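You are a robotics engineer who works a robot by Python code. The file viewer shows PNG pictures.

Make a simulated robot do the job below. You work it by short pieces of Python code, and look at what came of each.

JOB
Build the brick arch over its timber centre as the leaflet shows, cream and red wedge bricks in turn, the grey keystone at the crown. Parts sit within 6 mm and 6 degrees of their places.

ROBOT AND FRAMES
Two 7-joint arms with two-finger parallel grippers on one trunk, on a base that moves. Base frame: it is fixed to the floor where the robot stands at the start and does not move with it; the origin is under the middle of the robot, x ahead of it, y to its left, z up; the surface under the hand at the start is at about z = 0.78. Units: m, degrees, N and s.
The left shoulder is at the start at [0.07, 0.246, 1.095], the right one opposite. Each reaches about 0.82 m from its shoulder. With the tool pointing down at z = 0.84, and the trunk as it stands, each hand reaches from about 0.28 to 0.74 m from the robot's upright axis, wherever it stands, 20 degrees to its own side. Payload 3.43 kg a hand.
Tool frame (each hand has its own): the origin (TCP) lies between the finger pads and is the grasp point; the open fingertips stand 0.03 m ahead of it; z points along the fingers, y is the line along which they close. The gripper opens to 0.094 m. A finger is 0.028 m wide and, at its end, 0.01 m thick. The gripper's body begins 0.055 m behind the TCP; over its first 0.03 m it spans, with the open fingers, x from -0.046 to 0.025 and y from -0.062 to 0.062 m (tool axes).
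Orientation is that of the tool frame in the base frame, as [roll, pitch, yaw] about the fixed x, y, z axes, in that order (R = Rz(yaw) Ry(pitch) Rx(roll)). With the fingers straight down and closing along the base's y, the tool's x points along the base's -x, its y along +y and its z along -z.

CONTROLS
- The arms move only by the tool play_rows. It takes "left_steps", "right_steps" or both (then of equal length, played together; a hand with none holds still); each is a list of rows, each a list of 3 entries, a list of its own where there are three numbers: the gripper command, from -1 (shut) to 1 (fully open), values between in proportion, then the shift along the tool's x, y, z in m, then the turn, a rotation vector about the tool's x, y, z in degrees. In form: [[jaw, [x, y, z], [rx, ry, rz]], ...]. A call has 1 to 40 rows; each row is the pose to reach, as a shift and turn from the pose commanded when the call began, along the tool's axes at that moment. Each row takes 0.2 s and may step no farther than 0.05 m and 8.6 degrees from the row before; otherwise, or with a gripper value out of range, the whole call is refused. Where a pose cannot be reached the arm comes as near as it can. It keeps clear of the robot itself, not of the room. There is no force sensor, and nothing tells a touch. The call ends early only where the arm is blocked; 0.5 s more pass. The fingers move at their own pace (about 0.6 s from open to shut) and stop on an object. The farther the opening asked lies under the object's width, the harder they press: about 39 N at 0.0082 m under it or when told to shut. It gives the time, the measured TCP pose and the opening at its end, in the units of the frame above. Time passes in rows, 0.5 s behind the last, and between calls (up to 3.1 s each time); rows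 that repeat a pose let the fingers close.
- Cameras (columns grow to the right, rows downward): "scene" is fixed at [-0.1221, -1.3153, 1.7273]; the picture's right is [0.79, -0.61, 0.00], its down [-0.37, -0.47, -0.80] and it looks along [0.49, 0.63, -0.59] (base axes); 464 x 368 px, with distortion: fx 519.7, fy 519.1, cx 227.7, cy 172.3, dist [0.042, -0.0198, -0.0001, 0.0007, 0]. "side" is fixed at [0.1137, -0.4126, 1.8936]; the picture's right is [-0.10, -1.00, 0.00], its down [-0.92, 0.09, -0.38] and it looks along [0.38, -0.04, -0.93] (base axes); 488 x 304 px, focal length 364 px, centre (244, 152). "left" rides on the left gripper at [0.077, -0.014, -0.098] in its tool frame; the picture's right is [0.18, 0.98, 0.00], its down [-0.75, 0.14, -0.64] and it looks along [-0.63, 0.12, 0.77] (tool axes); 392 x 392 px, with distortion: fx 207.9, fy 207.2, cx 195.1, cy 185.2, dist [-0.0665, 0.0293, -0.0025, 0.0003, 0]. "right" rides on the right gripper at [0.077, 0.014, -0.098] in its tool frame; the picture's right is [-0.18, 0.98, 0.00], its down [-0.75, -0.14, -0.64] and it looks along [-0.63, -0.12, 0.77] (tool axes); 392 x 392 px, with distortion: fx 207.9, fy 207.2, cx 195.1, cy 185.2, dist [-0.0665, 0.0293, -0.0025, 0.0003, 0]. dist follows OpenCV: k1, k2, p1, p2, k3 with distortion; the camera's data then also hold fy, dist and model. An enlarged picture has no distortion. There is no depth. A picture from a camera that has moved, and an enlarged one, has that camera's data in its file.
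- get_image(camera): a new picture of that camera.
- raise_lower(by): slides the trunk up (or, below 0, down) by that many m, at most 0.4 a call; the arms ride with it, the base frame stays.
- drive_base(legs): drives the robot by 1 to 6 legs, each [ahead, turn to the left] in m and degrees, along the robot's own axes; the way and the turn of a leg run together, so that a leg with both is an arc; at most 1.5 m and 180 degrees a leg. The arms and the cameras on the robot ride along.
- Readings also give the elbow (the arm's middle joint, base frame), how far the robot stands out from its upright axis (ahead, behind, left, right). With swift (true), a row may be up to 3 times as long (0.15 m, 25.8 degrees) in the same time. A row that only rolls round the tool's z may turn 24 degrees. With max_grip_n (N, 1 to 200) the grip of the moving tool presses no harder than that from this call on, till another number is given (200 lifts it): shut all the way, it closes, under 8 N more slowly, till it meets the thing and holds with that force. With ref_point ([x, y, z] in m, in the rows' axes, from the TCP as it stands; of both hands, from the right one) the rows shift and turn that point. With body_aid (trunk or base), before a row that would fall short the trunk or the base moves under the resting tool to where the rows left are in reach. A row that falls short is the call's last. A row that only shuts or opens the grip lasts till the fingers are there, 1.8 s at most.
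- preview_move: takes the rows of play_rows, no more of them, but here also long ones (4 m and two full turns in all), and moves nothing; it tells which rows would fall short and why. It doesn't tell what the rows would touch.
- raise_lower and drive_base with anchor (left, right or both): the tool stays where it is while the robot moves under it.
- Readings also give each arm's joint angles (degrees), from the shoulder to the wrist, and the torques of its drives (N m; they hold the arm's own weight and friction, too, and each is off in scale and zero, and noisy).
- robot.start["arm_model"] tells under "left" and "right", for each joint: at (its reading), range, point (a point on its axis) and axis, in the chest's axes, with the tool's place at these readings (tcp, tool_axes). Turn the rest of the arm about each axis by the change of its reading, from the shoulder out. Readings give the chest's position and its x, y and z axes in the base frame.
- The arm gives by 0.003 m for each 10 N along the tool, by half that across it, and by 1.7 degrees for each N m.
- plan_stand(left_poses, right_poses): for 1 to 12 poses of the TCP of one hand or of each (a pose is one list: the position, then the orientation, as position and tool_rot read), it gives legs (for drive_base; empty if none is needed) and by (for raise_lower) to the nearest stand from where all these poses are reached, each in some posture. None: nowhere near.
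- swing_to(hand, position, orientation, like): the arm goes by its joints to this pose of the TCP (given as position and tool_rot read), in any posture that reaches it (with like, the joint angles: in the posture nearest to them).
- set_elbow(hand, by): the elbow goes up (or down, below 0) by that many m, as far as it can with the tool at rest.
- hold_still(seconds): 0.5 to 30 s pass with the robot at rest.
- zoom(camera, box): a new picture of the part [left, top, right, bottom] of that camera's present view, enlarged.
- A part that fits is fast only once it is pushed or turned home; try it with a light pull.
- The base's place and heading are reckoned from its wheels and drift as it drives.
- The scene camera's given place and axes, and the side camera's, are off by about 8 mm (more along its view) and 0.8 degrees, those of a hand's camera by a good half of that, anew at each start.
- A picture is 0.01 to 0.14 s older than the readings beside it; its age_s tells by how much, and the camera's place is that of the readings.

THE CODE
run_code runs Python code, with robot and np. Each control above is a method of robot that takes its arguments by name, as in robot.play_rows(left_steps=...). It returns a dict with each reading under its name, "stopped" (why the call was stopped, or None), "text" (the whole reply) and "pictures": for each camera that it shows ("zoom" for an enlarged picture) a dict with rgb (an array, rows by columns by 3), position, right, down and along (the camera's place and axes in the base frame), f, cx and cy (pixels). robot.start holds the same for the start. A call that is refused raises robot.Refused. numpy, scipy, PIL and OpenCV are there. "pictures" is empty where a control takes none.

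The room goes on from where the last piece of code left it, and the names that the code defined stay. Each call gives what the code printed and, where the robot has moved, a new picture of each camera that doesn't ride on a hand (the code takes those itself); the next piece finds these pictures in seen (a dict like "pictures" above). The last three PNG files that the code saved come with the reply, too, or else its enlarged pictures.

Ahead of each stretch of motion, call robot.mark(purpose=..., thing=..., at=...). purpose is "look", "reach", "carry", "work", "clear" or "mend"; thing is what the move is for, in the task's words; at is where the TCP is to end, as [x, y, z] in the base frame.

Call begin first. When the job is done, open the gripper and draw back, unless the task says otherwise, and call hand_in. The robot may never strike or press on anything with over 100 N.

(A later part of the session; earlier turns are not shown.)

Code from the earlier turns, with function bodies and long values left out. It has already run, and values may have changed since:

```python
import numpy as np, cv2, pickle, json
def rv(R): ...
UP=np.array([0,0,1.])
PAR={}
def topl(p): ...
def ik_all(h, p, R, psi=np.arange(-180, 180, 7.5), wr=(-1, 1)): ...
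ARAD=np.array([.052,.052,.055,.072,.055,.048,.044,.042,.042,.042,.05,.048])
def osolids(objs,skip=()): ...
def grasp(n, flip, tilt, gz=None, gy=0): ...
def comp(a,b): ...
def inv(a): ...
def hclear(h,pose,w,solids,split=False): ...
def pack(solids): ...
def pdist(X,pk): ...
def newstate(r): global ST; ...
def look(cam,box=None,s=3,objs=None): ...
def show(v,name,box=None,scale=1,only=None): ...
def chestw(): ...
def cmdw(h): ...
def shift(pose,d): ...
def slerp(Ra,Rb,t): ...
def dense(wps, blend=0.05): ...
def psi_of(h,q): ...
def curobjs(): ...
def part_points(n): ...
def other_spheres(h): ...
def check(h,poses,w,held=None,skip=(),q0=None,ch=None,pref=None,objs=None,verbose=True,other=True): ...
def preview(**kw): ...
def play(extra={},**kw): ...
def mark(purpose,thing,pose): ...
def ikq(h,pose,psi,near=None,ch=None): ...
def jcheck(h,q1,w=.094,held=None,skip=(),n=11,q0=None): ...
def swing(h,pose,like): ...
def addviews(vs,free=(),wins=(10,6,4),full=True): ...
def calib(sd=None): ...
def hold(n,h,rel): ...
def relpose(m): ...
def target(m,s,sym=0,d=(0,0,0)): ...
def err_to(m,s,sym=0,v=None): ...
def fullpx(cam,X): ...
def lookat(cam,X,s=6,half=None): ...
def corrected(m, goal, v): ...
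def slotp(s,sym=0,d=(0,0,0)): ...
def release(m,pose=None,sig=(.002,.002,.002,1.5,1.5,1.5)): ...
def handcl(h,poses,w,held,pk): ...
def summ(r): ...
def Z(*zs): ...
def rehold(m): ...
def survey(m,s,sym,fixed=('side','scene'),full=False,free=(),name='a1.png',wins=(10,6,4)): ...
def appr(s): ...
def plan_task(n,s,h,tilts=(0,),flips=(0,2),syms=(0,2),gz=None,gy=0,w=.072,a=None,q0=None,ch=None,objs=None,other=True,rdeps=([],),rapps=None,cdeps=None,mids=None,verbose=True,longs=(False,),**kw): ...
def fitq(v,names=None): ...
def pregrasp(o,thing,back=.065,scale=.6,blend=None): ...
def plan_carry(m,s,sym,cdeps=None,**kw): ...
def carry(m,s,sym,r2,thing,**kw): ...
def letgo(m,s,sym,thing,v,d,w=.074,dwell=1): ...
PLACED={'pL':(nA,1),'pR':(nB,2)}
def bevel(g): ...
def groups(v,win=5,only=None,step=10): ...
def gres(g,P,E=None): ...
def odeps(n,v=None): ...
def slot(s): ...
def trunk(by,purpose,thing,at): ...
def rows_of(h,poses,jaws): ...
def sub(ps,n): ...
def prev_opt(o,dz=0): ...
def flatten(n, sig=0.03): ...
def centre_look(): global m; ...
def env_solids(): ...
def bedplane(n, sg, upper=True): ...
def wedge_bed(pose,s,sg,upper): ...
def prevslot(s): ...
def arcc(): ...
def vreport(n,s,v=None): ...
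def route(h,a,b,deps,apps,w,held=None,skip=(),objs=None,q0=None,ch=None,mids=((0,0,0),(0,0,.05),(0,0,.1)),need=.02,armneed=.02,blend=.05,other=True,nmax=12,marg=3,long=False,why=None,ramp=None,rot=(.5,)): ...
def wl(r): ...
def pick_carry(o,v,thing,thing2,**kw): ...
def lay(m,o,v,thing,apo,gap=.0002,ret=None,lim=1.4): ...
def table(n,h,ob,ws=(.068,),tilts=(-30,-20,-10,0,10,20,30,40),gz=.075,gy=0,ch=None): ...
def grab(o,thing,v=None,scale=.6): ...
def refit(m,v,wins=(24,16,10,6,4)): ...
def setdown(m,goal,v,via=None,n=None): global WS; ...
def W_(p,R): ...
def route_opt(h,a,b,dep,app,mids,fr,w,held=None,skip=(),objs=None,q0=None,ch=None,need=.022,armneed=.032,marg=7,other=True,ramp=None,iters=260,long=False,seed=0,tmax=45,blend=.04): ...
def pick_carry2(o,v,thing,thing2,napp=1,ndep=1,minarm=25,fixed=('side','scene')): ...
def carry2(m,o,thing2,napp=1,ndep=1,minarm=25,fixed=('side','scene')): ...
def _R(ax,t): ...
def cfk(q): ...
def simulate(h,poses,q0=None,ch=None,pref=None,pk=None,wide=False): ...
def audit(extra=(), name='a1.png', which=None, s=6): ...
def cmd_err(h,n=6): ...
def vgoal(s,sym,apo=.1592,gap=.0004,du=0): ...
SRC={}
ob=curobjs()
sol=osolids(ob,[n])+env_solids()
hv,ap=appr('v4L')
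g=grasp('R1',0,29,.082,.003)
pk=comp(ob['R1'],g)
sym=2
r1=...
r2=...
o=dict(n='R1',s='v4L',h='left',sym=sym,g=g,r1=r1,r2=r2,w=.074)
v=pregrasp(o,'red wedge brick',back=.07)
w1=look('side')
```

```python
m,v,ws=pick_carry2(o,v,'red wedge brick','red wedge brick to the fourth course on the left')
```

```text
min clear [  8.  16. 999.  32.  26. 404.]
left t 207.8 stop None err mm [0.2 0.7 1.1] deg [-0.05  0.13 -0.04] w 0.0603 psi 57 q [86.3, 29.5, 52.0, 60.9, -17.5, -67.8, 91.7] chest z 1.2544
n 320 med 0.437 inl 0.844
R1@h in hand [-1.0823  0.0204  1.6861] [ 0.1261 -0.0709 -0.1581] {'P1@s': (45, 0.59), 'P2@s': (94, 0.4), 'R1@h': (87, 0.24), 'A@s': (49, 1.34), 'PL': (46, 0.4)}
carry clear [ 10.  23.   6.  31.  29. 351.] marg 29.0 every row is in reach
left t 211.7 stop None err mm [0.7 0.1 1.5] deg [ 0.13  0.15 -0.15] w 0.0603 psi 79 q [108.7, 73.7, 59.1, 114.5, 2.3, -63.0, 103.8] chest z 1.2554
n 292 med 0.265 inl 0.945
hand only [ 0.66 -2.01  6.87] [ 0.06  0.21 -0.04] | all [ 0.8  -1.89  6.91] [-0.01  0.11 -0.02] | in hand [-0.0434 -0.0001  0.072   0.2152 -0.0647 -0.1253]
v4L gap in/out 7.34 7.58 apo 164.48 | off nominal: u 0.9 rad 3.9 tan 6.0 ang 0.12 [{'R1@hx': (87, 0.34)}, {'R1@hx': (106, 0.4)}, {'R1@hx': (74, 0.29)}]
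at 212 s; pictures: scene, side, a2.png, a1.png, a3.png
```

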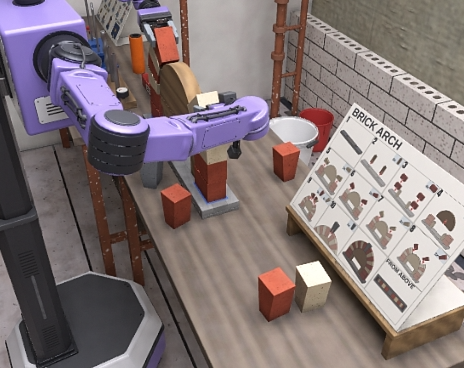

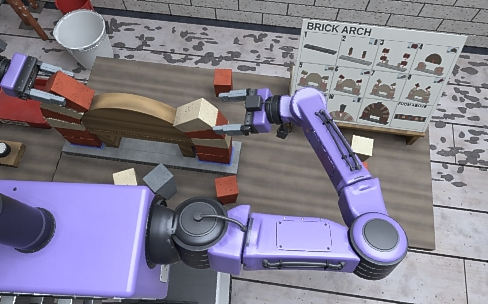

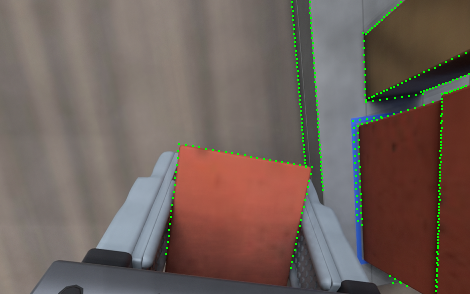

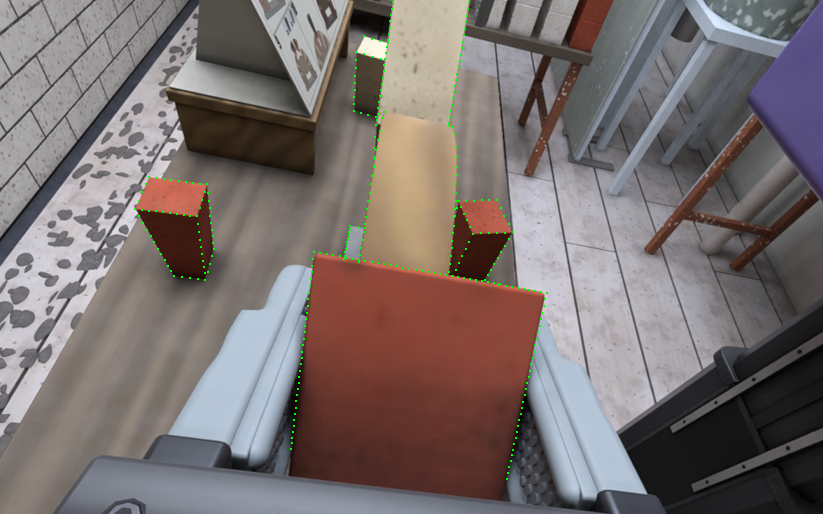

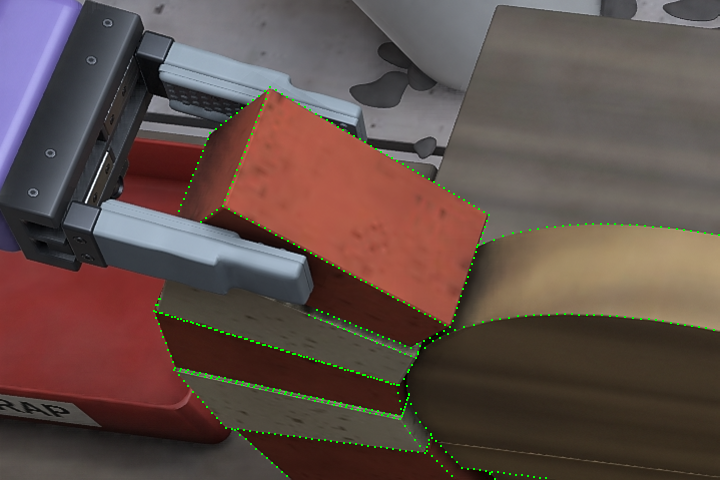

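```python
n,v=lay(m,o,v,'red wedge brick',.1590,gap=.0002,ret=[-cmdw('left')[1][:,2]*.075])
```

```text
left t 212.7 stop None err mm [-0.2 -1.3  1.7] deg [ 0.06 -0.06 -0.03] w 0.0603 psi 79 q [107.8, 73.7, 58.6, 114.2, 2.4, -62.6, 101.9] chest z 1.2556
v4L gap in/out 0.39 0.49 apo 158.94 | off nominal: u 0.3 rad -1.6 tan -0.4 ang 0.19
min clear [ 11.  27. 999. 105. 105. 370.]
left t 215.0 stop None err mm [0.2 0.4 1.7] deg [ 0.06 -0.06 -0.03] w 0.0805 psi 82 q [112.9, 80.7, 58.1, 108.5, 6.0, -78.8, 109.3] chest z 1.2555
n 1012 med 0.314 inl 0.91
R1@s v4L [ 0.67 -0.49 -1.59] [ 0.01 -0.35  0.13] [{'R1@s': (88, 0.32)}, {'R1@s': (128, 0.51)}, {'R1@s': (78, 0.23)}]
v4L gap in/out 0.02 0.31 apo 159.04 | off nominal: u 0.4 rad -1.5 tan -0.7 ang 0.38
at 215 s; pictures: scene, side, a2.png
```

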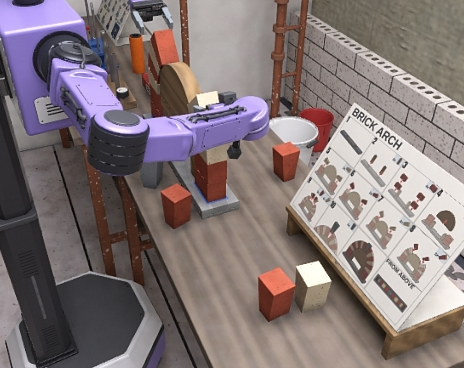

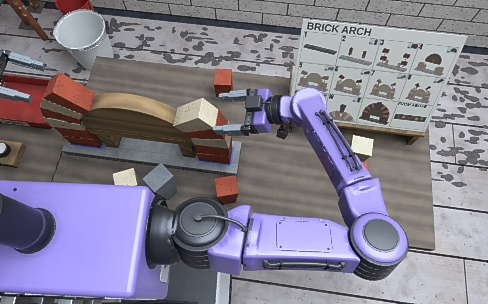

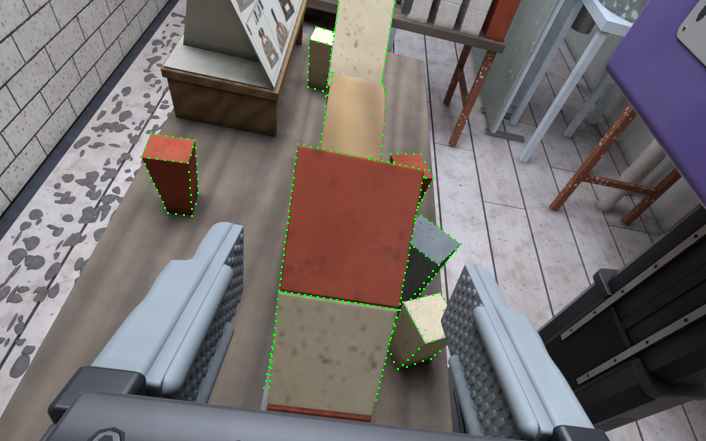

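```python
def opts(n,s,h,tilts,gzs=(.078,),w=.074,gy=0,ch=None,mina=15,flips=(0,2),goal=None,ob=None,syms=(0,2)):
    ob=ob or curobjs(); sol=osolids(ob,[n])+env_solids(); own=osolids({n:ob[n]}); pkk=pack(sol); ch=ch or chestw()
    def arm(p):
        p_,R_=comp(inv(ch),p); r=ik_all(h,p_,R_,np.arange(0,106,15.),(-1,))
        if r is None or not (r[3]>4).any(): return -1,0
        c=(pdist(r[2]@ch[1].T+ch[0],pkk)-ARAD).min(1); ok=r[3]>4
        return c[ok].max()*1000,(ok&(c>.02)).sum()
    for fl in flips:
      for tl in tilts:
        for gz in gzs:
            g=grasp(n,fl,tl,gz,gy); pk=comp(ob[n],g); f,b=hclear(h,pk,w,sol,1); bo=hclear(h,pk,w,own,1)[1]; a,na=arm(pk)
            if a<mina: continue
            out=''
            for sym in syms:
                G_=goal(sym) if goal else (vgoal(s,sym) if s[0]=='v' and prevslot(s) in PLACED else slotp(s,sym))
                pl=comp(G_,g); f2,b2=hclear(h,pl,.06,sol,1); a2,n2=arm(pl)
                out+=' | sym%d f %.0f b %.0f arm %.0f(%d) rot %.0f'%(sym,f2*1e3,b2*1e3,a2,n2,np.linalg.norm(rv(pl[1]@pk[1].T)))
            print(fl,tl,gz,'pick f %.0f b %.0f own %.0f arm %.0f(%d) rot %.0f'%(f*1e3,b*1e3,bo*1e3,a,na,np.linalg.norm(rv(pk[1]@cmdw(h)[1].T))),out)
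opts('R4','v4R','right',(-30,-20,-10,0,10,20,30))
show(look('right'),'a1.png',scale=.6)
```

```text
0 -30 0.078 pick f 47 b 64 own 17 arm 17(0) rot 92  | sym0 f 2 b 35 arm 94(3) rot 102 | sym2 f 2 b 21 arm 93(7) rot 93
0 -20 0.078 pick f 46 b 74 own 24 arm 30(4) rot 95  | sym0 f 4 b 37 arm 83(3) rot 102 | sym2 f 6 b 26 arm 91(7) rot 93
0 -10 0.078 pick f 47 b 88 own 30 arm 37(8) rot 100  | sym0 f 7 b 27 arm 99(5) rot 102 | sym2 f 11 b 27 arm 83(7) rot 93
0 0 0.078 pick f 48 b 106 own 33 arm 36(7) rot 105  | sym0 f 11 b 28 arm 105(7) rot 102 | sym2 f 11 b 30 arm 105(7) rot 93
2 0 0.078 pick f 48 b 133 own 33 arm 36(7) rot 112  | sym0 f 11 b 30 arm 105(7) rot 102 | sym2 f 11 b 28 arm 105(7) rot 93
2 10 0.078 pick f 47 b 123 own 26 arm 37(8) rot 117  | sym0 f 7 b 28 arm 99(7) rot 102 | sym2 f 11 b 28 arm 83(7) rot 93
2 20 0.078 pick f 46 b 111 own 17 arm 30(4) rot 123  | sym0 f 4 b 34 arm 83(7) rot 102 | sym2 f 6 b 23 arm 91(7) rot 93
2 30 0.078 pick f 47 b 100 own 20 arm 17(0) rot 128  | sym0 f 2 b 45 arm 94(8) rot 102 | sym2 f 2 b 15 arm 93(7) rot 93
at 215 s; pictures: a1.png
```

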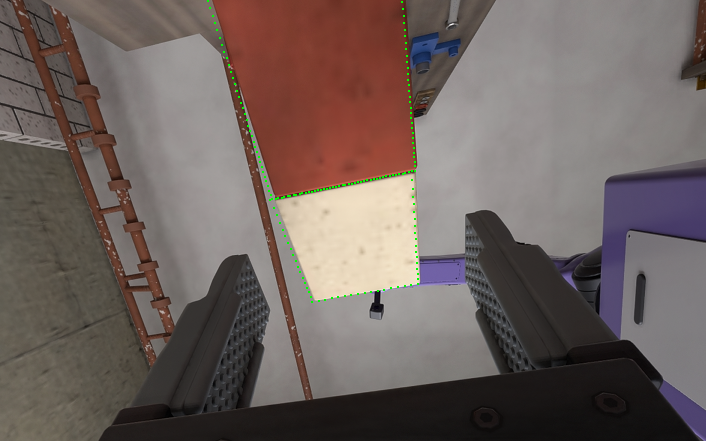

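```python
ob=curobjs(); hv,ap=appr('v4R'); RR1={}
for fl,tl in ((0,-7),(2,7)):
    g=grasp('R4',fl,tl,.078,0); pk=comp(ob['R4'],g)
    r1=route_opt('right',cmdw('right'),pk,[],[-pk[1][:,2]*.085],[[.14,-.27,.29]],[.5],.074,iters=200,blend=.03,ramp=(.03,.09,.3),tmax=20)
    print(fl,tl,summ(r1),r1['pen'],r1['x'].round(3)); RR1[fl]=(g,pk,r1)
    _=check('right',r1['poses'],.074,verbose=3)
show(look('side'),'a1.png',scale=.5)
```

```text
0 -7 n21 len0.40 arm30/26 oth361 marg26 jump14 psi76 q[77, 25, 74, 53, -71, -70, 50] (0, 0.0) [[ 0.118 -0.315  0.273  0.28   0.007  0.008  0.005]]
right   i fing body held  arm armW othr  psi marg jump   q
        0   16   81  999  161  161  438   81   26    2   74   97   90  118   -4  -69  -74
        3   22   86  999  171  171  457   82   35    6   74   91   92  109  -13  -65  -61
        6   45   63  999  134  133  458   85   41   11   76   81   91  103  -37  -56  -32
        9   81   50  999   85   85  440   85   45   14   82   69   85   99  -64  -56    8
       12   54   44  999   58   58  408   82   56   10   86   52   78   88  -73  -67   41
       15   18   84  999   40   36  361   77   55    8   85   32   74   67  -69  -77   57
       18    9   46  999   38   34  366   76   50    3   79   27   74   56  -71  -71   52
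       19    9   36  999   33   29  368   76   49    2   77   26   74   54  -71  -70   51
       20    9   31  999   30   26  369   76   48    1   77   25   74   53  -71  -70   50
2 7 n23 len0.38 arm26/18 oth362 marg26 jump7 psi92 q[69, 26, 91, 53, -82, -78, -128] (0, 0.0) [[ 0.081 -0.267  0.289  0.498 -0.016 -0.011  0.027]]
right   i fing body held  arm armW othr  psi marg jump   q
        0   14   78  999  158  158  434   82   26    1   74   97   90  118   -3  -71  -76
        3   18   78  999  148  148  428   85   32    3   76   90   93  112  -10  -79  -76
        6   22   63  999  122  122  423   88   39    4   79   80   95  105  -19  -90  -78
        9   19   54  999  122  122  418   91   47    4   81   68   95   97  -31  -97  -85
       12   83   62  999   70   69  400   91   53    6   80   56   94   88  -47  -98  -95
       15   54  124  999   50   44  382   92   54    7   78   41   93   76  -67  -93 -110
       17   18   99  999   35   30  362   92   53    5   75   33   92   66  -78  -87 -119
       18    9   76  999   36   30  362   92   50    4   73   31   91   63  -80  -84 -122
       20    9   43  999   34   25  366   92   46    3   70   28   91   56  -82  -80 -126
       21    9   34  999   29   20  368   92   45    2   69   27   91   54  -82  -78 -127
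       22    9   29  999   26   18  369   92   44    1   69   26   91   53  -82  -78 -128
at 215 s; pictures: a1.png
```

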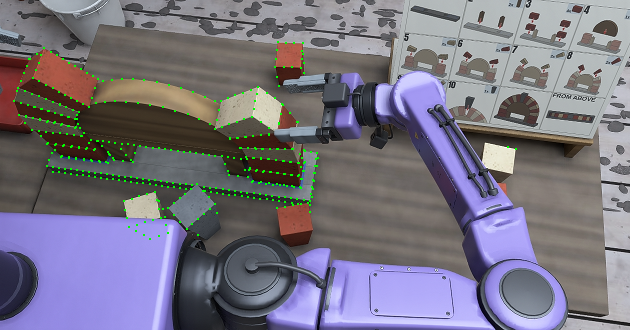

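```python
g,pk,r1=RR1[0]; R2S={}
for sym in(0,2):
    r2=route_opt('right',pk,comp(shift(vgoal('v4R',sym),hv),g),[UP*.04],ap[0],[[.2,-.2,.24],[.09,-.18,.38]],[.2,.7],.06,held=('R4',inv(g)),skip=['R4'],q0=r1['q'],ramp=(.04,.012,.35),iters=400,blend=.03,tmax=25)
    print(sym,summ(r2),r2['pen'],r2['x'].round(3)); R2S[sym]=r2
opts('C6','v5R','right',(-40,-30,-20,-10,0,10,20,30),gzs=(.08,),w=.068)
```

```text
0 n21 len0.46 arm34/30 oth314 marg7 jump8 psi85 q[115, 75, 69, 130, -45, -70, 163] (0, 0.0) [[ 0.235 -0.19   0.157  0.35  -0.095 -0.046  0.141]
 [ 0.134 -0.152  0.369  0.721 -0.012 -0.008  0.074]]
2 n19 len0.44 arm34/30 oth318 marg14 jump7 psi91 q[84, 82, 95, 130, -40, -62, -32] (0, 0.0) [[ 0.219 -0.192  0.187  0.257 -0.008 -0.035  0.042]
 [ 0.105 -0.168  0.365  0.736  0.012  0.002  0.017]]
0 -20 0.08 pick f 2 b 26 own 26 arm 98(7) rot 49  | sym0 f 50 b 91 arm 162(5) rot 174 | sym2 f 50 b 48 arm 95(7) rot 28
0 -10 0.08 pick f 3 b 28 own 32 arm 99(7) rot 59  | sym0 f 50 b 78 arm 135(4) rot 174 | sym2 f 50 b 65 arm 88(7) rot 28
0 0 0.08 pick f 4 b 24 own 35 arm 98(6) rot 69  | sym0 f 51 b 65 arm 105(5) rot 174 | sym2 f 51 b 72 arm 105(8) rot 28
0 10 0.08 pick f 4 b 20 own 28 arm 94(6) rot 79  | sym0 f 50 b 53 arm 88(5) rot 174 | sym2 f 50 b 74 arm 135(8) rot 28
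0 20 0.08 pick f 4 b 14 own 19 arm 87(6) rot 89  | sym0 f 50 b 39 arm 95(6) rot 174 | sym2 f 50 b 73 arm 162(8) rot 28
0 30 0.08 pick f 4 b 8 own 20 arm 77(6) rot 99  | sym0 f 50 b 27 arm 96(9) rot 174 | sym2 f 50 b 94 arm 185(8) rot 28
2 -40 0.08 pick f 5 b 10 own 11 arm 65(7) rot 175  | sym0 f 52 b 18 arm 73(7) rot 174 | sym2 f 51 b 115 arm 189(4) rot 28
2 -30 0.08 pick f 4 b 15 own 19 arm 77(6) rot 175  | sym0 f 50 b 37 arm 96(9) rot 174 | sym2 f 50 b 103 arm 185(5) rot 28
2 -20 0.08 pick f 4 b 20 own 26 arm 87(6) rot 175  | sym0 f 50 b 48 arm 95(7) rot 174 | sym2 f 50 b 91 arm 162(5) rot 28
2 -10 0.08 pick f 4 b 23 own 32 arm 94(6) rot 175  | sym0 f 50 b 65 arm 88(7) rot 174 | sym2 f 50 b 78 arm 135(4) rot 28
2 0 0.08 pick f 4 b 26 own 35 arm 98(6) rot 175  | sym0 f 51 b 72 arm 105(8) rot 174 | sym2 f 51 b 65 arm 105(5) rot 28
2 10 0.08 pick f 3 b 28 own 28 arm 99(7) rot 176  | sym0 f 50 b 74 arm 135(8) rot 174 | sym2 f 50 b 53 arm 88(5) rot 28
2 20 0.08 pick f 2 b 21 own 19 arm 98(7) rot 176  | sym0 f 50 b 73 arm 162(8) rot 174 | sym2 f 50 b 39 arm 95(6) rot 28
at 215 s; pictures: none, as the robot has not moved
```

```python
o=dict(n='R4',s='v4R',h='right',sym=2,g=g,r1=r1,r2=R2S[2],w=.074)
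_=check('right',o['r2']['poses'],.06,held=('R4',inv(g)),skip=['R4'],q0=r1['q'],verbose=3)
t=prev_opt(o); print(t)
if t.startswith('every'):
    v=pregrasp(o,'red wedge brick',back=.07)
    w1=look('side'); show(w1,'a2.png',scale=.8)
```

```text
right   i fing body held  arm armW othr  psi marg jump   q
        0   56   94    9   34   30  367   76   49    2   78   26   74   55  -71  -71   51
        3  110   78   63   49   44  368   78   59    7   84   36   75   71  -73  -70   48
        6  125   46  127   48   45  367   84   53    7   87   50   81   91  -73  -65   29
        9   63   37   73   89   89  347   89   38    7   89   63   88  106  -60  -67    9
       10   40   26   52  108  108  335   91   34    7   90   66   91  110  -54  -68    2
       12   42   44   22  128  128  322   92   25    6   90   73   96  119  -44  -69  -10
       15   46   41   21  119  119  318   92   14    5   87   80   97  130  -39  -65  -26
       17   24   33    8   94   94  326   91   14    2   84   82   96  130  -40  -63  -31
       18   19   32    5   89   89  328   91   14    1   84   82   95  130  -40  -62  -32
every row is in reach
min clear [ 16.  36. 999.  39.  35. 359.] psi 77.0
right t 219.0 stop None err mm [ 0.3 -1.  -1.6] deg [-0.21  0.03  0.1 ] w 0.0737 psi 79 q [83.3, 31.9, 76.1, 65.7, -70.5, -78.0, 58.1] chest z 1.2561
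n 119 med 0.373 inl 0.933
{'R4': (119, 0.36)}
at 219 s; pictures: scene, side, a1.png, a2.png
```

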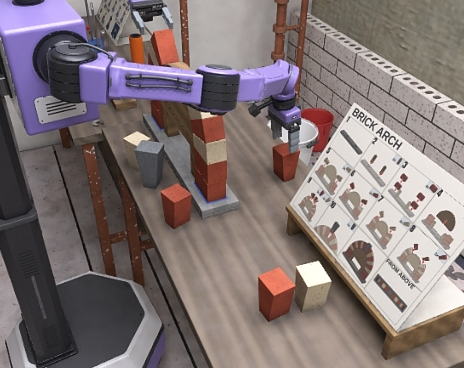

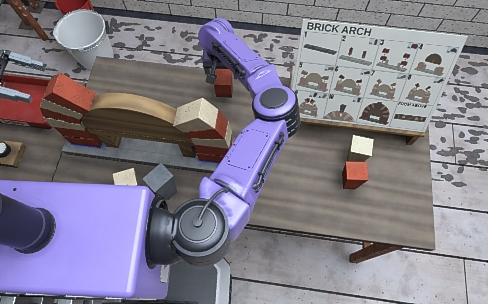

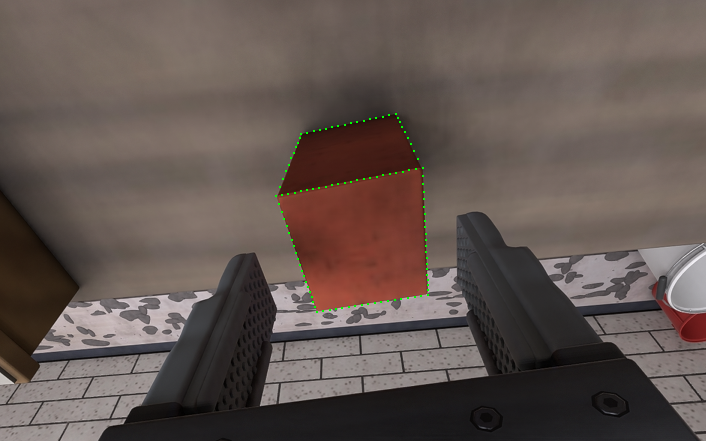

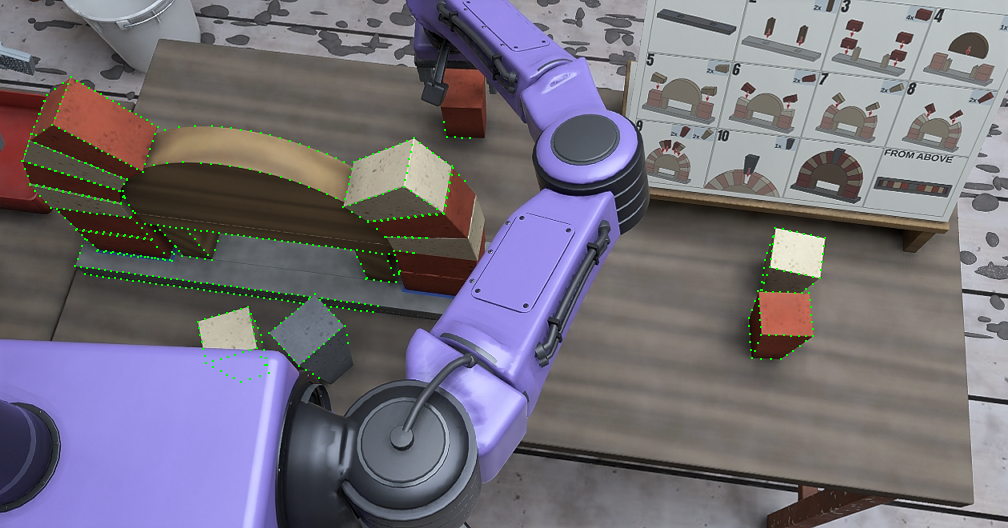

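```python
m,v,ws=pick_carry2(o,v,'red wedge brick','red wedge brick to the fourth course on the right')
```

```text
min clear [  9.  32. 999.  30.  26. 360.]
right t 221.6 stop None err mm [ 0.8 -1.5 -1. ] deg [-0.21  0.03  0.1 ] w 0.0603 psi 78 q [75.7, 24.9, 76.1, 52.5, -72.9, -70.9, 50.5] chest z 1.2558
n 131 med 0.437 inl 0.679
R4@h in hand [ 0.7311 -0.0605  0.3459] [-0.1706  0.1618  0.0295] {'R4@h': (131, 0.37)}
carry clear [ 19.  26.   5.  34.  29. 318.] marg 14.0 every row is in reach
right t 226.1 stop None err mm [ 1.6 -1.4 -1.4] deg [-0.25  0.06  0.23] w 0.0603 psi 91 q [84.2, 82.3, 95.2, 130.2, -40.2, -62.5, -31.6] chest z 1.2537
n 188 med 0.631 inl 0.867
hand only [ 0.71 -0.75  3.87] [-0.11 -0.06  0.29] | all [ 0.96 -0.75  3.94] [-0.12 -0.12  0.16] | in hand [ 0.0101 -0.0003  0.0778 -0.0441 -0.0589  0.0247]
v4R gap in/out 5.09 4.46 apo 162.82 | off nominal: u 1.0 rad 3.4 tan 2.1 ang 0.23 [{'R4@hx': (70, 1.15)}, {'R4@hx': (62, 0.42)}, {}]
at 226 s; pictures: scene, side, a2.png, a1.png, a3.png
```

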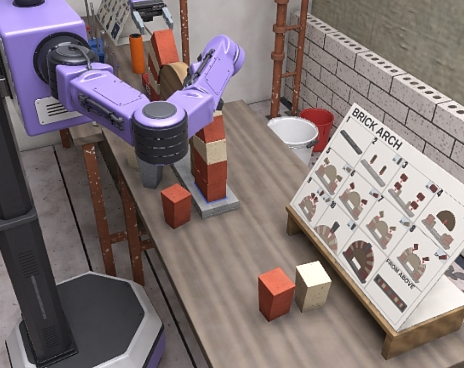

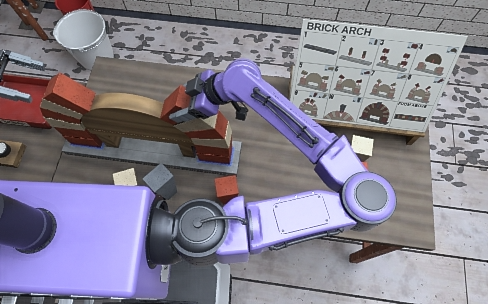

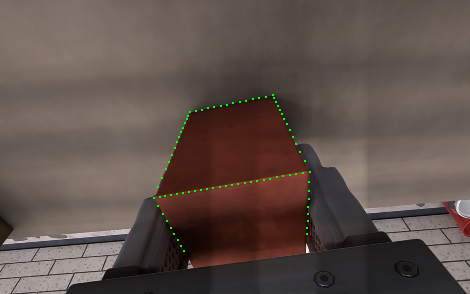

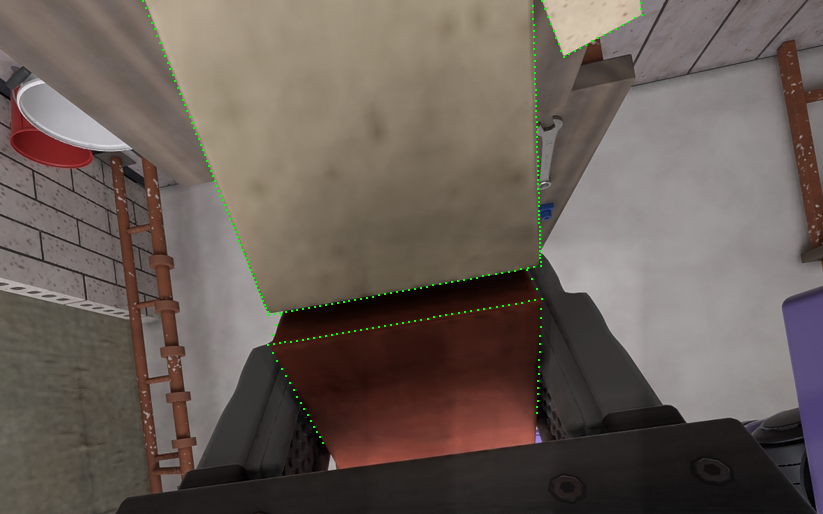

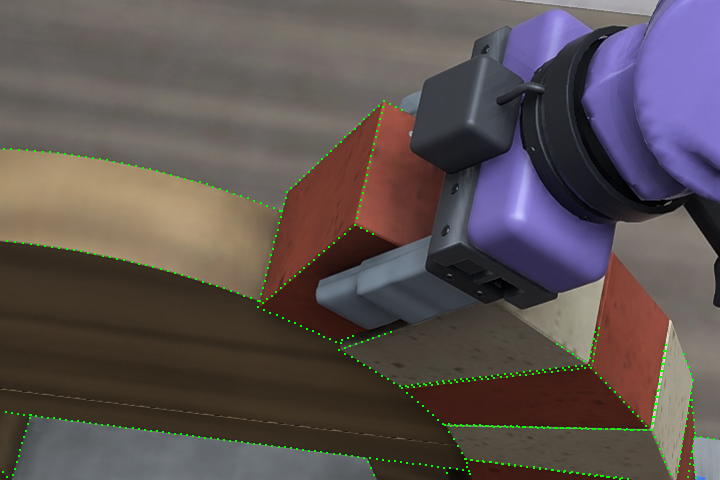

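```python
n,v=lay(m,o,v,'red wedge brick',.1590,gap=.0002,ret=[-cmdw('right')[1][:,2]*.075])
```

```text
right t 226.8 stop None err mm [ 0.3 -1.7  0.2] deg [-0.15 -0.15  0.31] w 0.0603 psi 90 q [83.8, 82.6, 94.8, 130.3, -40.5, -61.9, -32.4] chest z 1.2537
v4R gap in/out 1.31 0.66 apo 159.94 | off nominal: u 0.2 rad 0.6 tan -1.3 ang 0.20
min clear [ 14.  35. 999.  87.  87. 334.]
right t 228.8 stop None err mm [ 0.1 -0.5 -1.6] deg [-0.14 -0.09 -0.11] w 0.0804 psi 92 q [89.3, 91.1, 98.0, 128.3, -27.1, -74.9, -33.2] chest z 1.253
n 674 med 0.28 inl 0.896
R4@s v4R [-0.05 -0.49 -1.34] [ 0.17 -0.1   0.07] [{'R4@s': (82, 0.55)}, {'R4@s': (90, 0.22)}, {}]
v4R gap in/out 1.34 0.21 apo 158.69 | off nominal: u -0.1 rad -0.7 tan -1.4 ang 0.21
at 229 s; pictures: scene, side, a2.png
```

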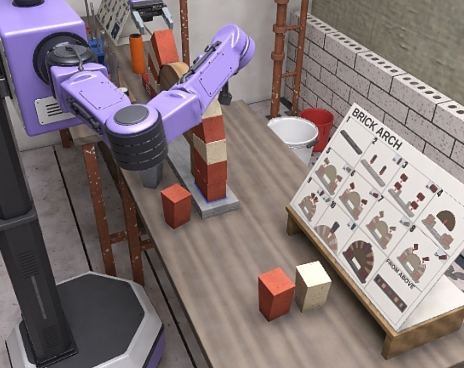

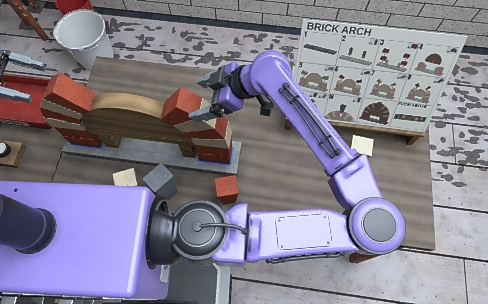

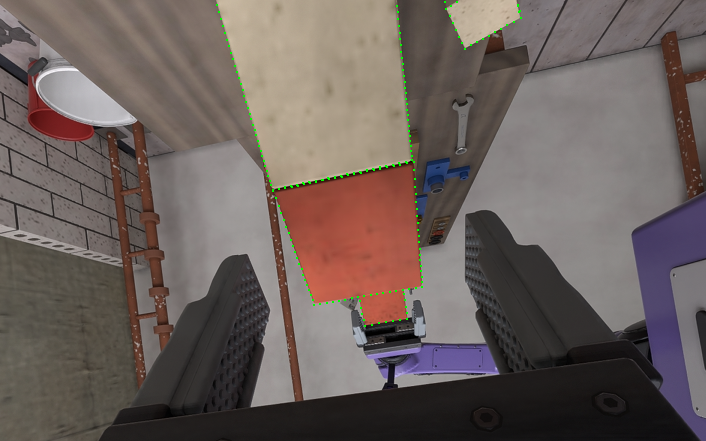

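```python
print(topl(cmdw('left')[0]).round(3),topl(cmdw('right')[0]).round(3))
opts('C3','v5L','left',(-40,-30,-20,-10,0,10,20,30,40),gzs=(.078,),w=.074)
print('right')
opts('C3','v5R','right',(-40,-30,-20,-10,0,10,20,30,40),gzs=(.078,),w=.074)
table('C3','left',curobjs(),(.074,),gz=.078)
show(look('left'),'a1.png',scale=.5)
```

```text
[-0.001  0.23   0.366] [-0.002 -0.215  0.388]
0 -40 0.078 pick f 32 b 43 own 9 arm 70(1) rot 165  | sym0 f 2 b 14 arm 69(9) rot 38 | sym2 f 2 b 41 arm 119(5) rot 155
0 -30 0.078 pick f 33 b 37 own 17 arm 65(4) rot 163  | sym0 f 2 b 20 arm 94(9) rot 38 | sym2 f 2 b 34 arm 95(5) rot 155
0 -20 0.078 pick f 34 b 25 own 24 arm 72(5) rot 162  | sym0 f 6 b 25 arm 92(9) rot 38 | sym2 f 4 b 36 arm 82(4) rot 155
0 -10 0.078 pick f 36 b 15 own 30 arm 65(4) rot 160  | sym0 f 11 b 26 arm 85(10) rot 38 | sym2 f 7 b 28 arm 98(5) rot 155
0 0 0.078 pick f 38 b 5 own 33 arm 45(2) rot 159  | sym0 f 11 b 28 arm 104(10) rot 38 | sym2 f 11 b 27 arm 104(8) rot 155
0 10 0.078 pick f 34 b -4 own 26 arm 46(2) rot 158  | sym0 f 7 b 27 arm 98(9) rot 38 | sym2 f 11 b 27 arm 85(9) rot 155
0 20 0.078 pick f 27 b -11 own 17 arm 19(0) rot 157  | sym0 f 4 b 34 arm 82(8) rot 38 | sym2 f 6 b 23 arm 92(9) rot 155
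0 30 0.078 pick f 20 b -15 own 20 arm 22(1) rot 156  | sym0 f 2 b 45 arm 95(7) rot 38 | sym2 f 2 b 14 arm 94(9) rot 155
2 -30 0.078 pick f 20 b -4 own 17 arm 22(1) rot 103  | sym0 f 2 b 34 arm 95(5) rot 38 | sym2 f 2 b 20 arm 94(9) rot 155
2 -20 0.078 pick f 27 b 1 own 24 arm 19(0) rot 94  | sym0 f 4 b 36 arm 82(4) rot 38 | sym2 f 6 b 25 arm 92(9) rot 155
2 -10 0.078 pick f 34 b 14 own 30 arm 46(2) rot 84  | sym0 f 7 b 28 arm 98(5) rot 38 | sym2 f 11 b 26 arm 85(10) rot 155
2 0 0.078 pick f 38 b 21 own 33 arm 45(2) rot 75  | sym0 f 11 b 27 arm 104(8) rot 38 | sym2 f 11 b 28 arm 104(10) rot 155
2 10 0.078 pick f 36 b 30 own 26 arm 65(4) rot 66  | sym0 f 11 b 27 arm 85(9) rot 38 | sym2 f 7 b 27 arm 98(9) rot 155
2 20 0.078 pick f 34 b 27 own 17 arm 72(5) rot 57  | sym0 f 6 b 23 arm 92(9) rot 38 | sym2 f 4 b 34 arm 82(8) rot 155
2 30 0.078 pick f 33 b 45 own 20 arm 65(4) rot 48  | sym0 f 2 b 14 arm 94(9) rot 38 | sym2 f 2 b 45 arm 95(7) rot 155
2 40 0.078 pick f 32 b 53 own 12 arm 70(1) rot 40  | sym0 f 2 b 4 arm 69(9) rot 38 | sym2 f 2 b 56 arm 119(7) rot 155
right
0 0 0.078 pick f 38 b 5 own 33 arm 37(1) rot 156  | sym0 f 11 b 28 arm 102(5) rot 38 | sym2 f 11 b 29 arm 102(8) rot 155
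0 10 0.078 pick f 34 b -4 own 26 arm 16(0) rot 157  | sym0 f 11 b 28 arm 87(5) rot 38 | sym2 f 7 b 28 arm 98(8) rot 155
0 20 0.078 pick f 27 b -11 own 17 arm 18(0) rot 159  | sym0 f 6 b 23 arm 94(6) rot 38 | sym2 f 4 b 34 arm 82(8) rot 155
2 -20 0.078 pick f 27 b 1 own 24 arm 18(0) rot 38  | sym0 f 6 b 25 arm 94(7) rot 38 | sym2 f 4 b 36 arm 82(5) rot 155
2 -10 0.078 pick f 34 b 14 own 30 arm 16(0) rot 46  | sym0 f 11 b 26 arm 87(7) rot 38 | sym2 f 7 b 28 arm 98(4) rot 155
2 0 0.078 pick f 38 b 21 own 33 arm 37(1) rot 55  | sym0 f 11 b 29 arm 102(8) rot 38 | sym2 f 11 b 28 arm 102(5) rot 155
C3 0 -30 wrist [-0.18  0.12  0.24] fing [33] body 37 arm 60:35 75:56 90:65 105:65
C3 0 -20 wrist [-0.17  0.09  0.26] fing [34] body 25 arm 45:25 60:25 75:40 90:52 105:71
C3 0 -10 wrist [-0.15  0.06  0.27] fing [36] body 15 arm 30:20 45:17 60:15 75:25 90:39 105:64
C3 0 0 wrist [-0.14  0.03  0.27] fing [38] body 5 arm 30:33 45:7 60:5 75:13 90:17 105:45
C3 0 10 wrist [-0.13  0.    0.27] fing [34] body -4 arm 30:46 45:11 60:-1 75:3 90:3 105:29
C3 0 20 wrist [-0.11 -0.03  0.26] fing [27] body -11 arm 45:18 60:-8 75:-10 90:-5 105:19
C3 0 30 wrist [-0.1  -0.06  0.24] fing [20] body -15 arm 45:22 60:-20 75:-24 90:-10 105:12
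C3 0 40 wrist [-0.09 -0.08  0.22] fing [14] body -22 arm 45:5 60:-10 75:-24 90:-11 105:9
C3 2 -30 wrist [-0.1  -0.06  0.24] fing [20] body -4 arm 45:22 60:-20 75:-24 90:-10 105:12
C3 2 -20 wrist [-0.11 -0.03  0.26] fing [27] body 1 arm 45:18 60:-8 75:-10 90:-5 105:19
C3 2 -10 wrist [-0.13  0.    0.27] fing [34] body 14 arm 30:46 45:11 60:-1 75:3 90:3 105:29
C3 2 0 wrist [-0.14  0.03  0.27] fing [38] body 21 arm 30:33 45:7 60:5 75:13 90:17 105:45
C3 2 10 wrist [-0.15  0.06  0.27] fing [36] body 30 arm 30:20 45:17 60:15 75:25 90:39 105:64
C3 2 20 wrist [-0.17  0.09  0.26] fing [34] body 27 arm 45:25 60:25 75:40 90:52 105:71
C3 2 30 wrist [-0.18  0.12  0.24] fing [33] body 45 arm 60:35 75:56 90:65 105:65
C3 2 40 wrist [-0.19  0.14  0.22] fing [32] body 53 arm 105:70
at 229 s; pictures: a1.png
```

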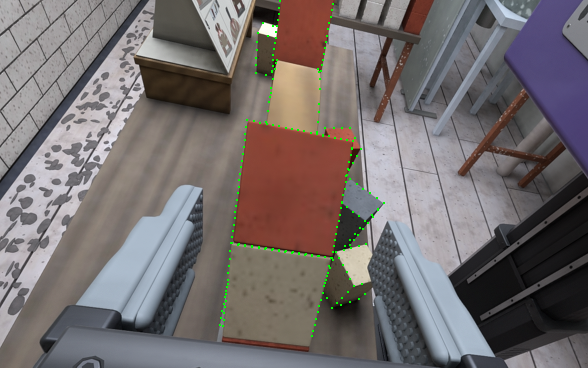

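```python
ob=curobjs(); hv,ap=appr('v5L'); g=grasp('C3',2,22,.080,-.002); pk=comp(ob['C3'],g)
for gy in(-.003,0,.003):
    g2=grasp('C3',2,22,.08,gy); print(gy,np.round(np.array(hclear('left',comp(vgoal('v5L',0),g2),.06,osolids(ob,['C3']),1))*1e3,1),np.round(np.array(hclear('left',comp(ob['C3'],g2),.074,osolids(ob,['C3']),1))*1e3,1))
r1=route_opt('left',cmdw('left'),pk,[],[-pk[1][:,2]*.075],[[-.09,.19,.32],[-.125,.1,.22]],[.3,.7],.074,iters=400,blend=.03,ramp=(.03,.08,.3),tmax=40)
print(summ(r1),r1['pen'],r1['x'].round(3))
_=check('left',r1['poses'],.074,verbose=2)
for p in r1['poses'][::2]: print(topl(p[0]).round(3),end=' ')
print(preview(left=(r1['poses'],.5)))
show(look('scene'),'a1.png',scale=.3)
```

```text
-0.003 [ 8.1 22.2] [32.6 28. ]
0 [ 5.1 22.9] [33.9 30.6]
0.003 [ 2.1 23.6] [35.2 33.3]
n16 len0.40 armnan/nan othnan margnan jumpnan psi13 q[120, -20, 22, 131, -19, 33, 138] (np.float64(25.3), np.float64(204.8)) [[-0.101  0.211  0.322  0.333 -0.026 -0.035  0.019]
 [-0.11   0.11   0.216  0.717  0.034  0.033 -0.015]]
left   i fing body held  arm armW othr  psi marg jump   q
        0   14   75  999  129  129  381   84   33    3  108   83   64  111    2  -78  111
        2    1   62  999  119  119  374   88   21    8  109   93   64  123  -11  -71  117
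        3   -5   50  999  121  121  367   90   13   11  108   99   64  131  -23  -67  124
        4   15   35  999  105  105  356   91    5   14  105  101   64  139  -37  -62  133
        6   28   24  999  nan  nan  nan  nan  nan  nan  nan  nan  nan  nan  nan  nan  nan
        8   44   40  999  nan  nan  nan  nan  nan  nan  nan  nan  nan  nan  nan  nan  nan
       10   17   65  999   70   66  218    3    1   13  139  -18   23  143  -37   32  158
       11    9   53  999   63   51  217    7    4   10  133  -19   24  140  -27   32  149
       12    9   45  999   53   41  220   10    3    5  128  -20   24  136  -23   33  145
       14    9   22  999   40   25  226   13    3    2  122  -20   23  132  -20   33  139
       15    9   17  999   38   23  227   13    3    1  120  -20   22  131  -19   33  138
[-0.009  0.228  0.362] [-0.047  0.221  0.346] [-0.094  0.192  0.305] [-0.108  0.142  0.25 ] [-0.124  0.092  0.195] [-0.146  0.056  0.149] [-0.144  0.038  0.108] [-0.14   0.03   0.085] left hand would fall short: row 8, 9, 10, 11, 12 (row 8: joint 4 at its end (1 is at the shoulder); short by 0.038 m and 6.0 degrees; another posture of the arm reaches the last pose; with body_aid the robot looks for a place from which the rows are in reach)
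at 229 s; pictures: scene, side, a1.png
```

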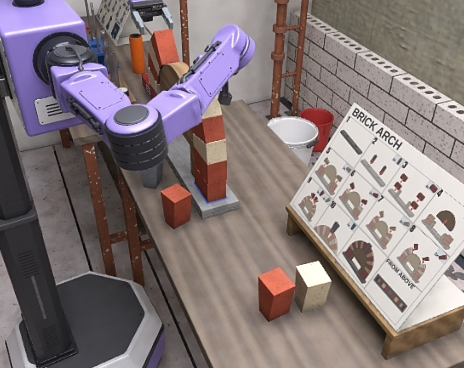

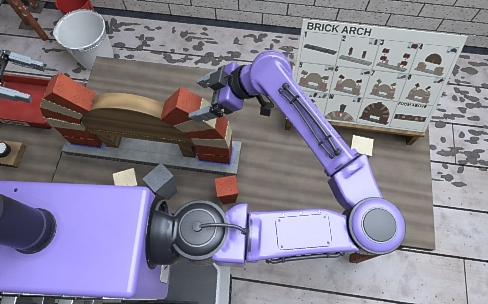

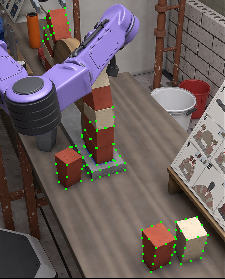

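```python
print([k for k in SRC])
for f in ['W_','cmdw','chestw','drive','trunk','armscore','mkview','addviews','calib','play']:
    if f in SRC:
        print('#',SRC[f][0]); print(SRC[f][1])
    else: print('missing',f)
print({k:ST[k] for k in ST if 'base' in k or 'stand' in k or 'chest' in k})
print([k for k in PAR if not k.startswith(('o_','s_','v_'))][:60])
show(look('scene'),'a1.png',scale=.3)
```

```text
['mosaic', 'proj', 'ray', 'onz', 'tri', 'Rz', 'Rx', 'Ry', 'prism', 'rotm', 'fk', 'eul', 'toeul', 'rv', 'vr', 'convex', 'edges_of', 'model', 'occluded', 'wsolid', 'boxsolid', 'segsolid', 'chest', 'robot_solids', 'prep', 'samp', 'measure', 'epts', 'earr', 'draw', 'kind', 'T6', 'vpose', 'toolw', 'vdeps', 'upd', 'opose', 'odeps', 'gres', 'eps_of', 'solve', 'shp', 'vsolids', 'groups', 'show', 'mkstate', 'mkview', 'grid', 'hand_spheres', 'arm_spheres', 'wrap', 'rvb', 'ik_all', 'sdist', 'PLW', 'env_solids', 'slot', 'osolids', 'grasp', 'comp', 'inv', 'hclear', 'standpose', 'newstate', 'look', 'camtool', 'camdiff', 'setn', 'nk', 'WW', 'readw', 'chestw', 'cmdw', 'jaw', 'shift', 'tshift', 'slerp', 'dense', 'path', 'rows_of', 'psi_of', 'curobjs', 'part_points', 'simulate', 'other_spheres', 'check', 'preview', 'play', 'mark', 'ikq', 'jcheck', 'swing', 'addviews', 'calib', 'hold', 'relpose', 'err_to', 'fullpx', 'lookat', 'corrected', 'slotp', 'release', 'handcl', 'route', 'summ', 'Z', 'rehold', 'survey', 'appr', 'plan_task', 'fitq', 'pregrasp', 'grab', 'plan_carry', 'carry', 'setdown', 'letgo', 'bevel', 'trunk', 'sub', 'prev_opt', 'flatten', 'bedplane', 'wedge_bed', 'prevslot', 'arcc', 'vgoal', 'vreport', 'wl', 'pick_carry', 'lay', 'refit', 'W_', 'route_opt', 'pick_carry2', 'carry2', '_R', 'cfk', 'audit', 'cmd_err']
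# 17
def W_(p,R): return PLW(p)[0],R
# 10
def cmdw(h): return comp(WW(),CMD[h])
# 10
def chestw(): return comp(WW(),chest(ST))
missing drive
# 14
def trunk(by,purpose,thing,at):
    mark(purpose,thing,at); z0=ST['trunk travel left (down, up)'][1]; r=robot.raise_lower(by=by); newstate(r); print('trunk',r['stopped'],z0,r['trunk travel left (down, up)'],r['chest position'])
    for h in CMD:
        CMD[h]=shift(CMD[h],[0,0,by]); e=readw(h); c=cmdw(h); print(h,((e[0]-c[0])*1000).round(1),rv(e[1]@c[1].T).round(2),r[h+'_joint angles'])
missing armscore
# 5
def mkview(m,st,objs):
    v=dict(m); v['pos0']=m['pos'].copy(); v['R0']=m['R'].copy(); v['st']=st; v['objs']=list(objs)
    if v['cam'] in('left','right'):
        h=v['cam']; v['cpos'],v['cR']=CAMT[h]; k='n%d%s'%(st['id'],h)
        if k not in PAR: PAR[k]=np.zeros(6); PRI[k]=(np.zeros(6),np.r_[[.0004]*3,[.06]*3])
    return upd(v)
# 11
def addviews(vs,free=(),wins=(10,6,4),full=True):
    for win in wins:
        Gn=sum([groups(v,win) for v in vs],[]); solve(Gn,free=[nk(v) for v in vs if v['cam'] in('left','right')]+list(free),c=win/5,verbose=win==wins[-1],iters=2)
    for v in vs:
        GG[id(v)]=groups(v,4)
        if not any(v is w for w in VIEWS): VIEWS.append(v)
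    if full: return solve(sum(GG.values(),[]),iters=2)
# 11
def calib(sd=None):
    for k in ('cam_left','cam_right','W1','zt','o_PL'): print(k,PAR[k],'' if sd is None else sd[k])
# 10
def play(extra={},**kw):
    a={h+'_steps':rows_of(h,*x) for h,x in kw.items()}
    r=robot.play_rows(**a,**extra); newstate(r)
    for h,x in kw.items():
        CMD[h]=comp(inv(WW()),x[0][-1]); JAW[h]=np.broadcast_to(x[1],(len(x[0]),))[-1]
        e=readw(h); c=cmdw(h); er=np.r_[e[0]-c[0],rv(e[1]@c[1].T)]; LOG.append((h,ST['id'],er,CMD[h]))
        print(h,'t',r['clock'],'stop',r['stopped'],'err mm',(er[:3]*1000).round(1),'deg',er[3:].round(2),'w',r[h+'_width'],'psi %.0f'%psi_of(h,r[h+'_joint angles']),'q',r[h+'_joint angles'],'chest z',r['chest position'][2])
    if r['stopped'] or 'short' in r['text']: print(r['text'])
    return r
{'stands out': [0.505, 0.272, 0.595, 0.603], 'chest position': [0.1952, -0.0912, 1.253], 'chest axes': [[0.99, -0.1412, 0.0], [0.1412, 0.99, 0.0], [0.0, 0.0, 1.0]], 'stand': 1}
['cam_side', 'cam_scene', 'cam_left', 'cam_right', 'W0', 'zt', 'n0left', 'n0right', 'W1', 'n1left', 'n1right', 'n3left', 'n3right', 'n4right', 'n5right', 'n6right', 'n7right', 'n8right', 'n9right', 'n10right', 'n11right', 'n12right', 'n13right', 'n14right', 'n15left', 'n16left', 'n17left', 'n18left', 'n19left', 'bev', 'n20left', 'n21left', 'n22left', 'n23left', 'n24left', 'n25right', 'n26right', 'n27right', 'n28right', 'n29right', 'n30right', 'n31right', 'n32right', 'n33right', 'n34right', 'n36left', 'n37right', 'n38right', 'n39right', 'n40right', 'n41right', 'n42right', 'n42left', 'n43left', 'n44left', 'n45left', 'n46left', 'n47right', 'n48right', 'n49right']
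at 229 s; pictures: a1.png
```

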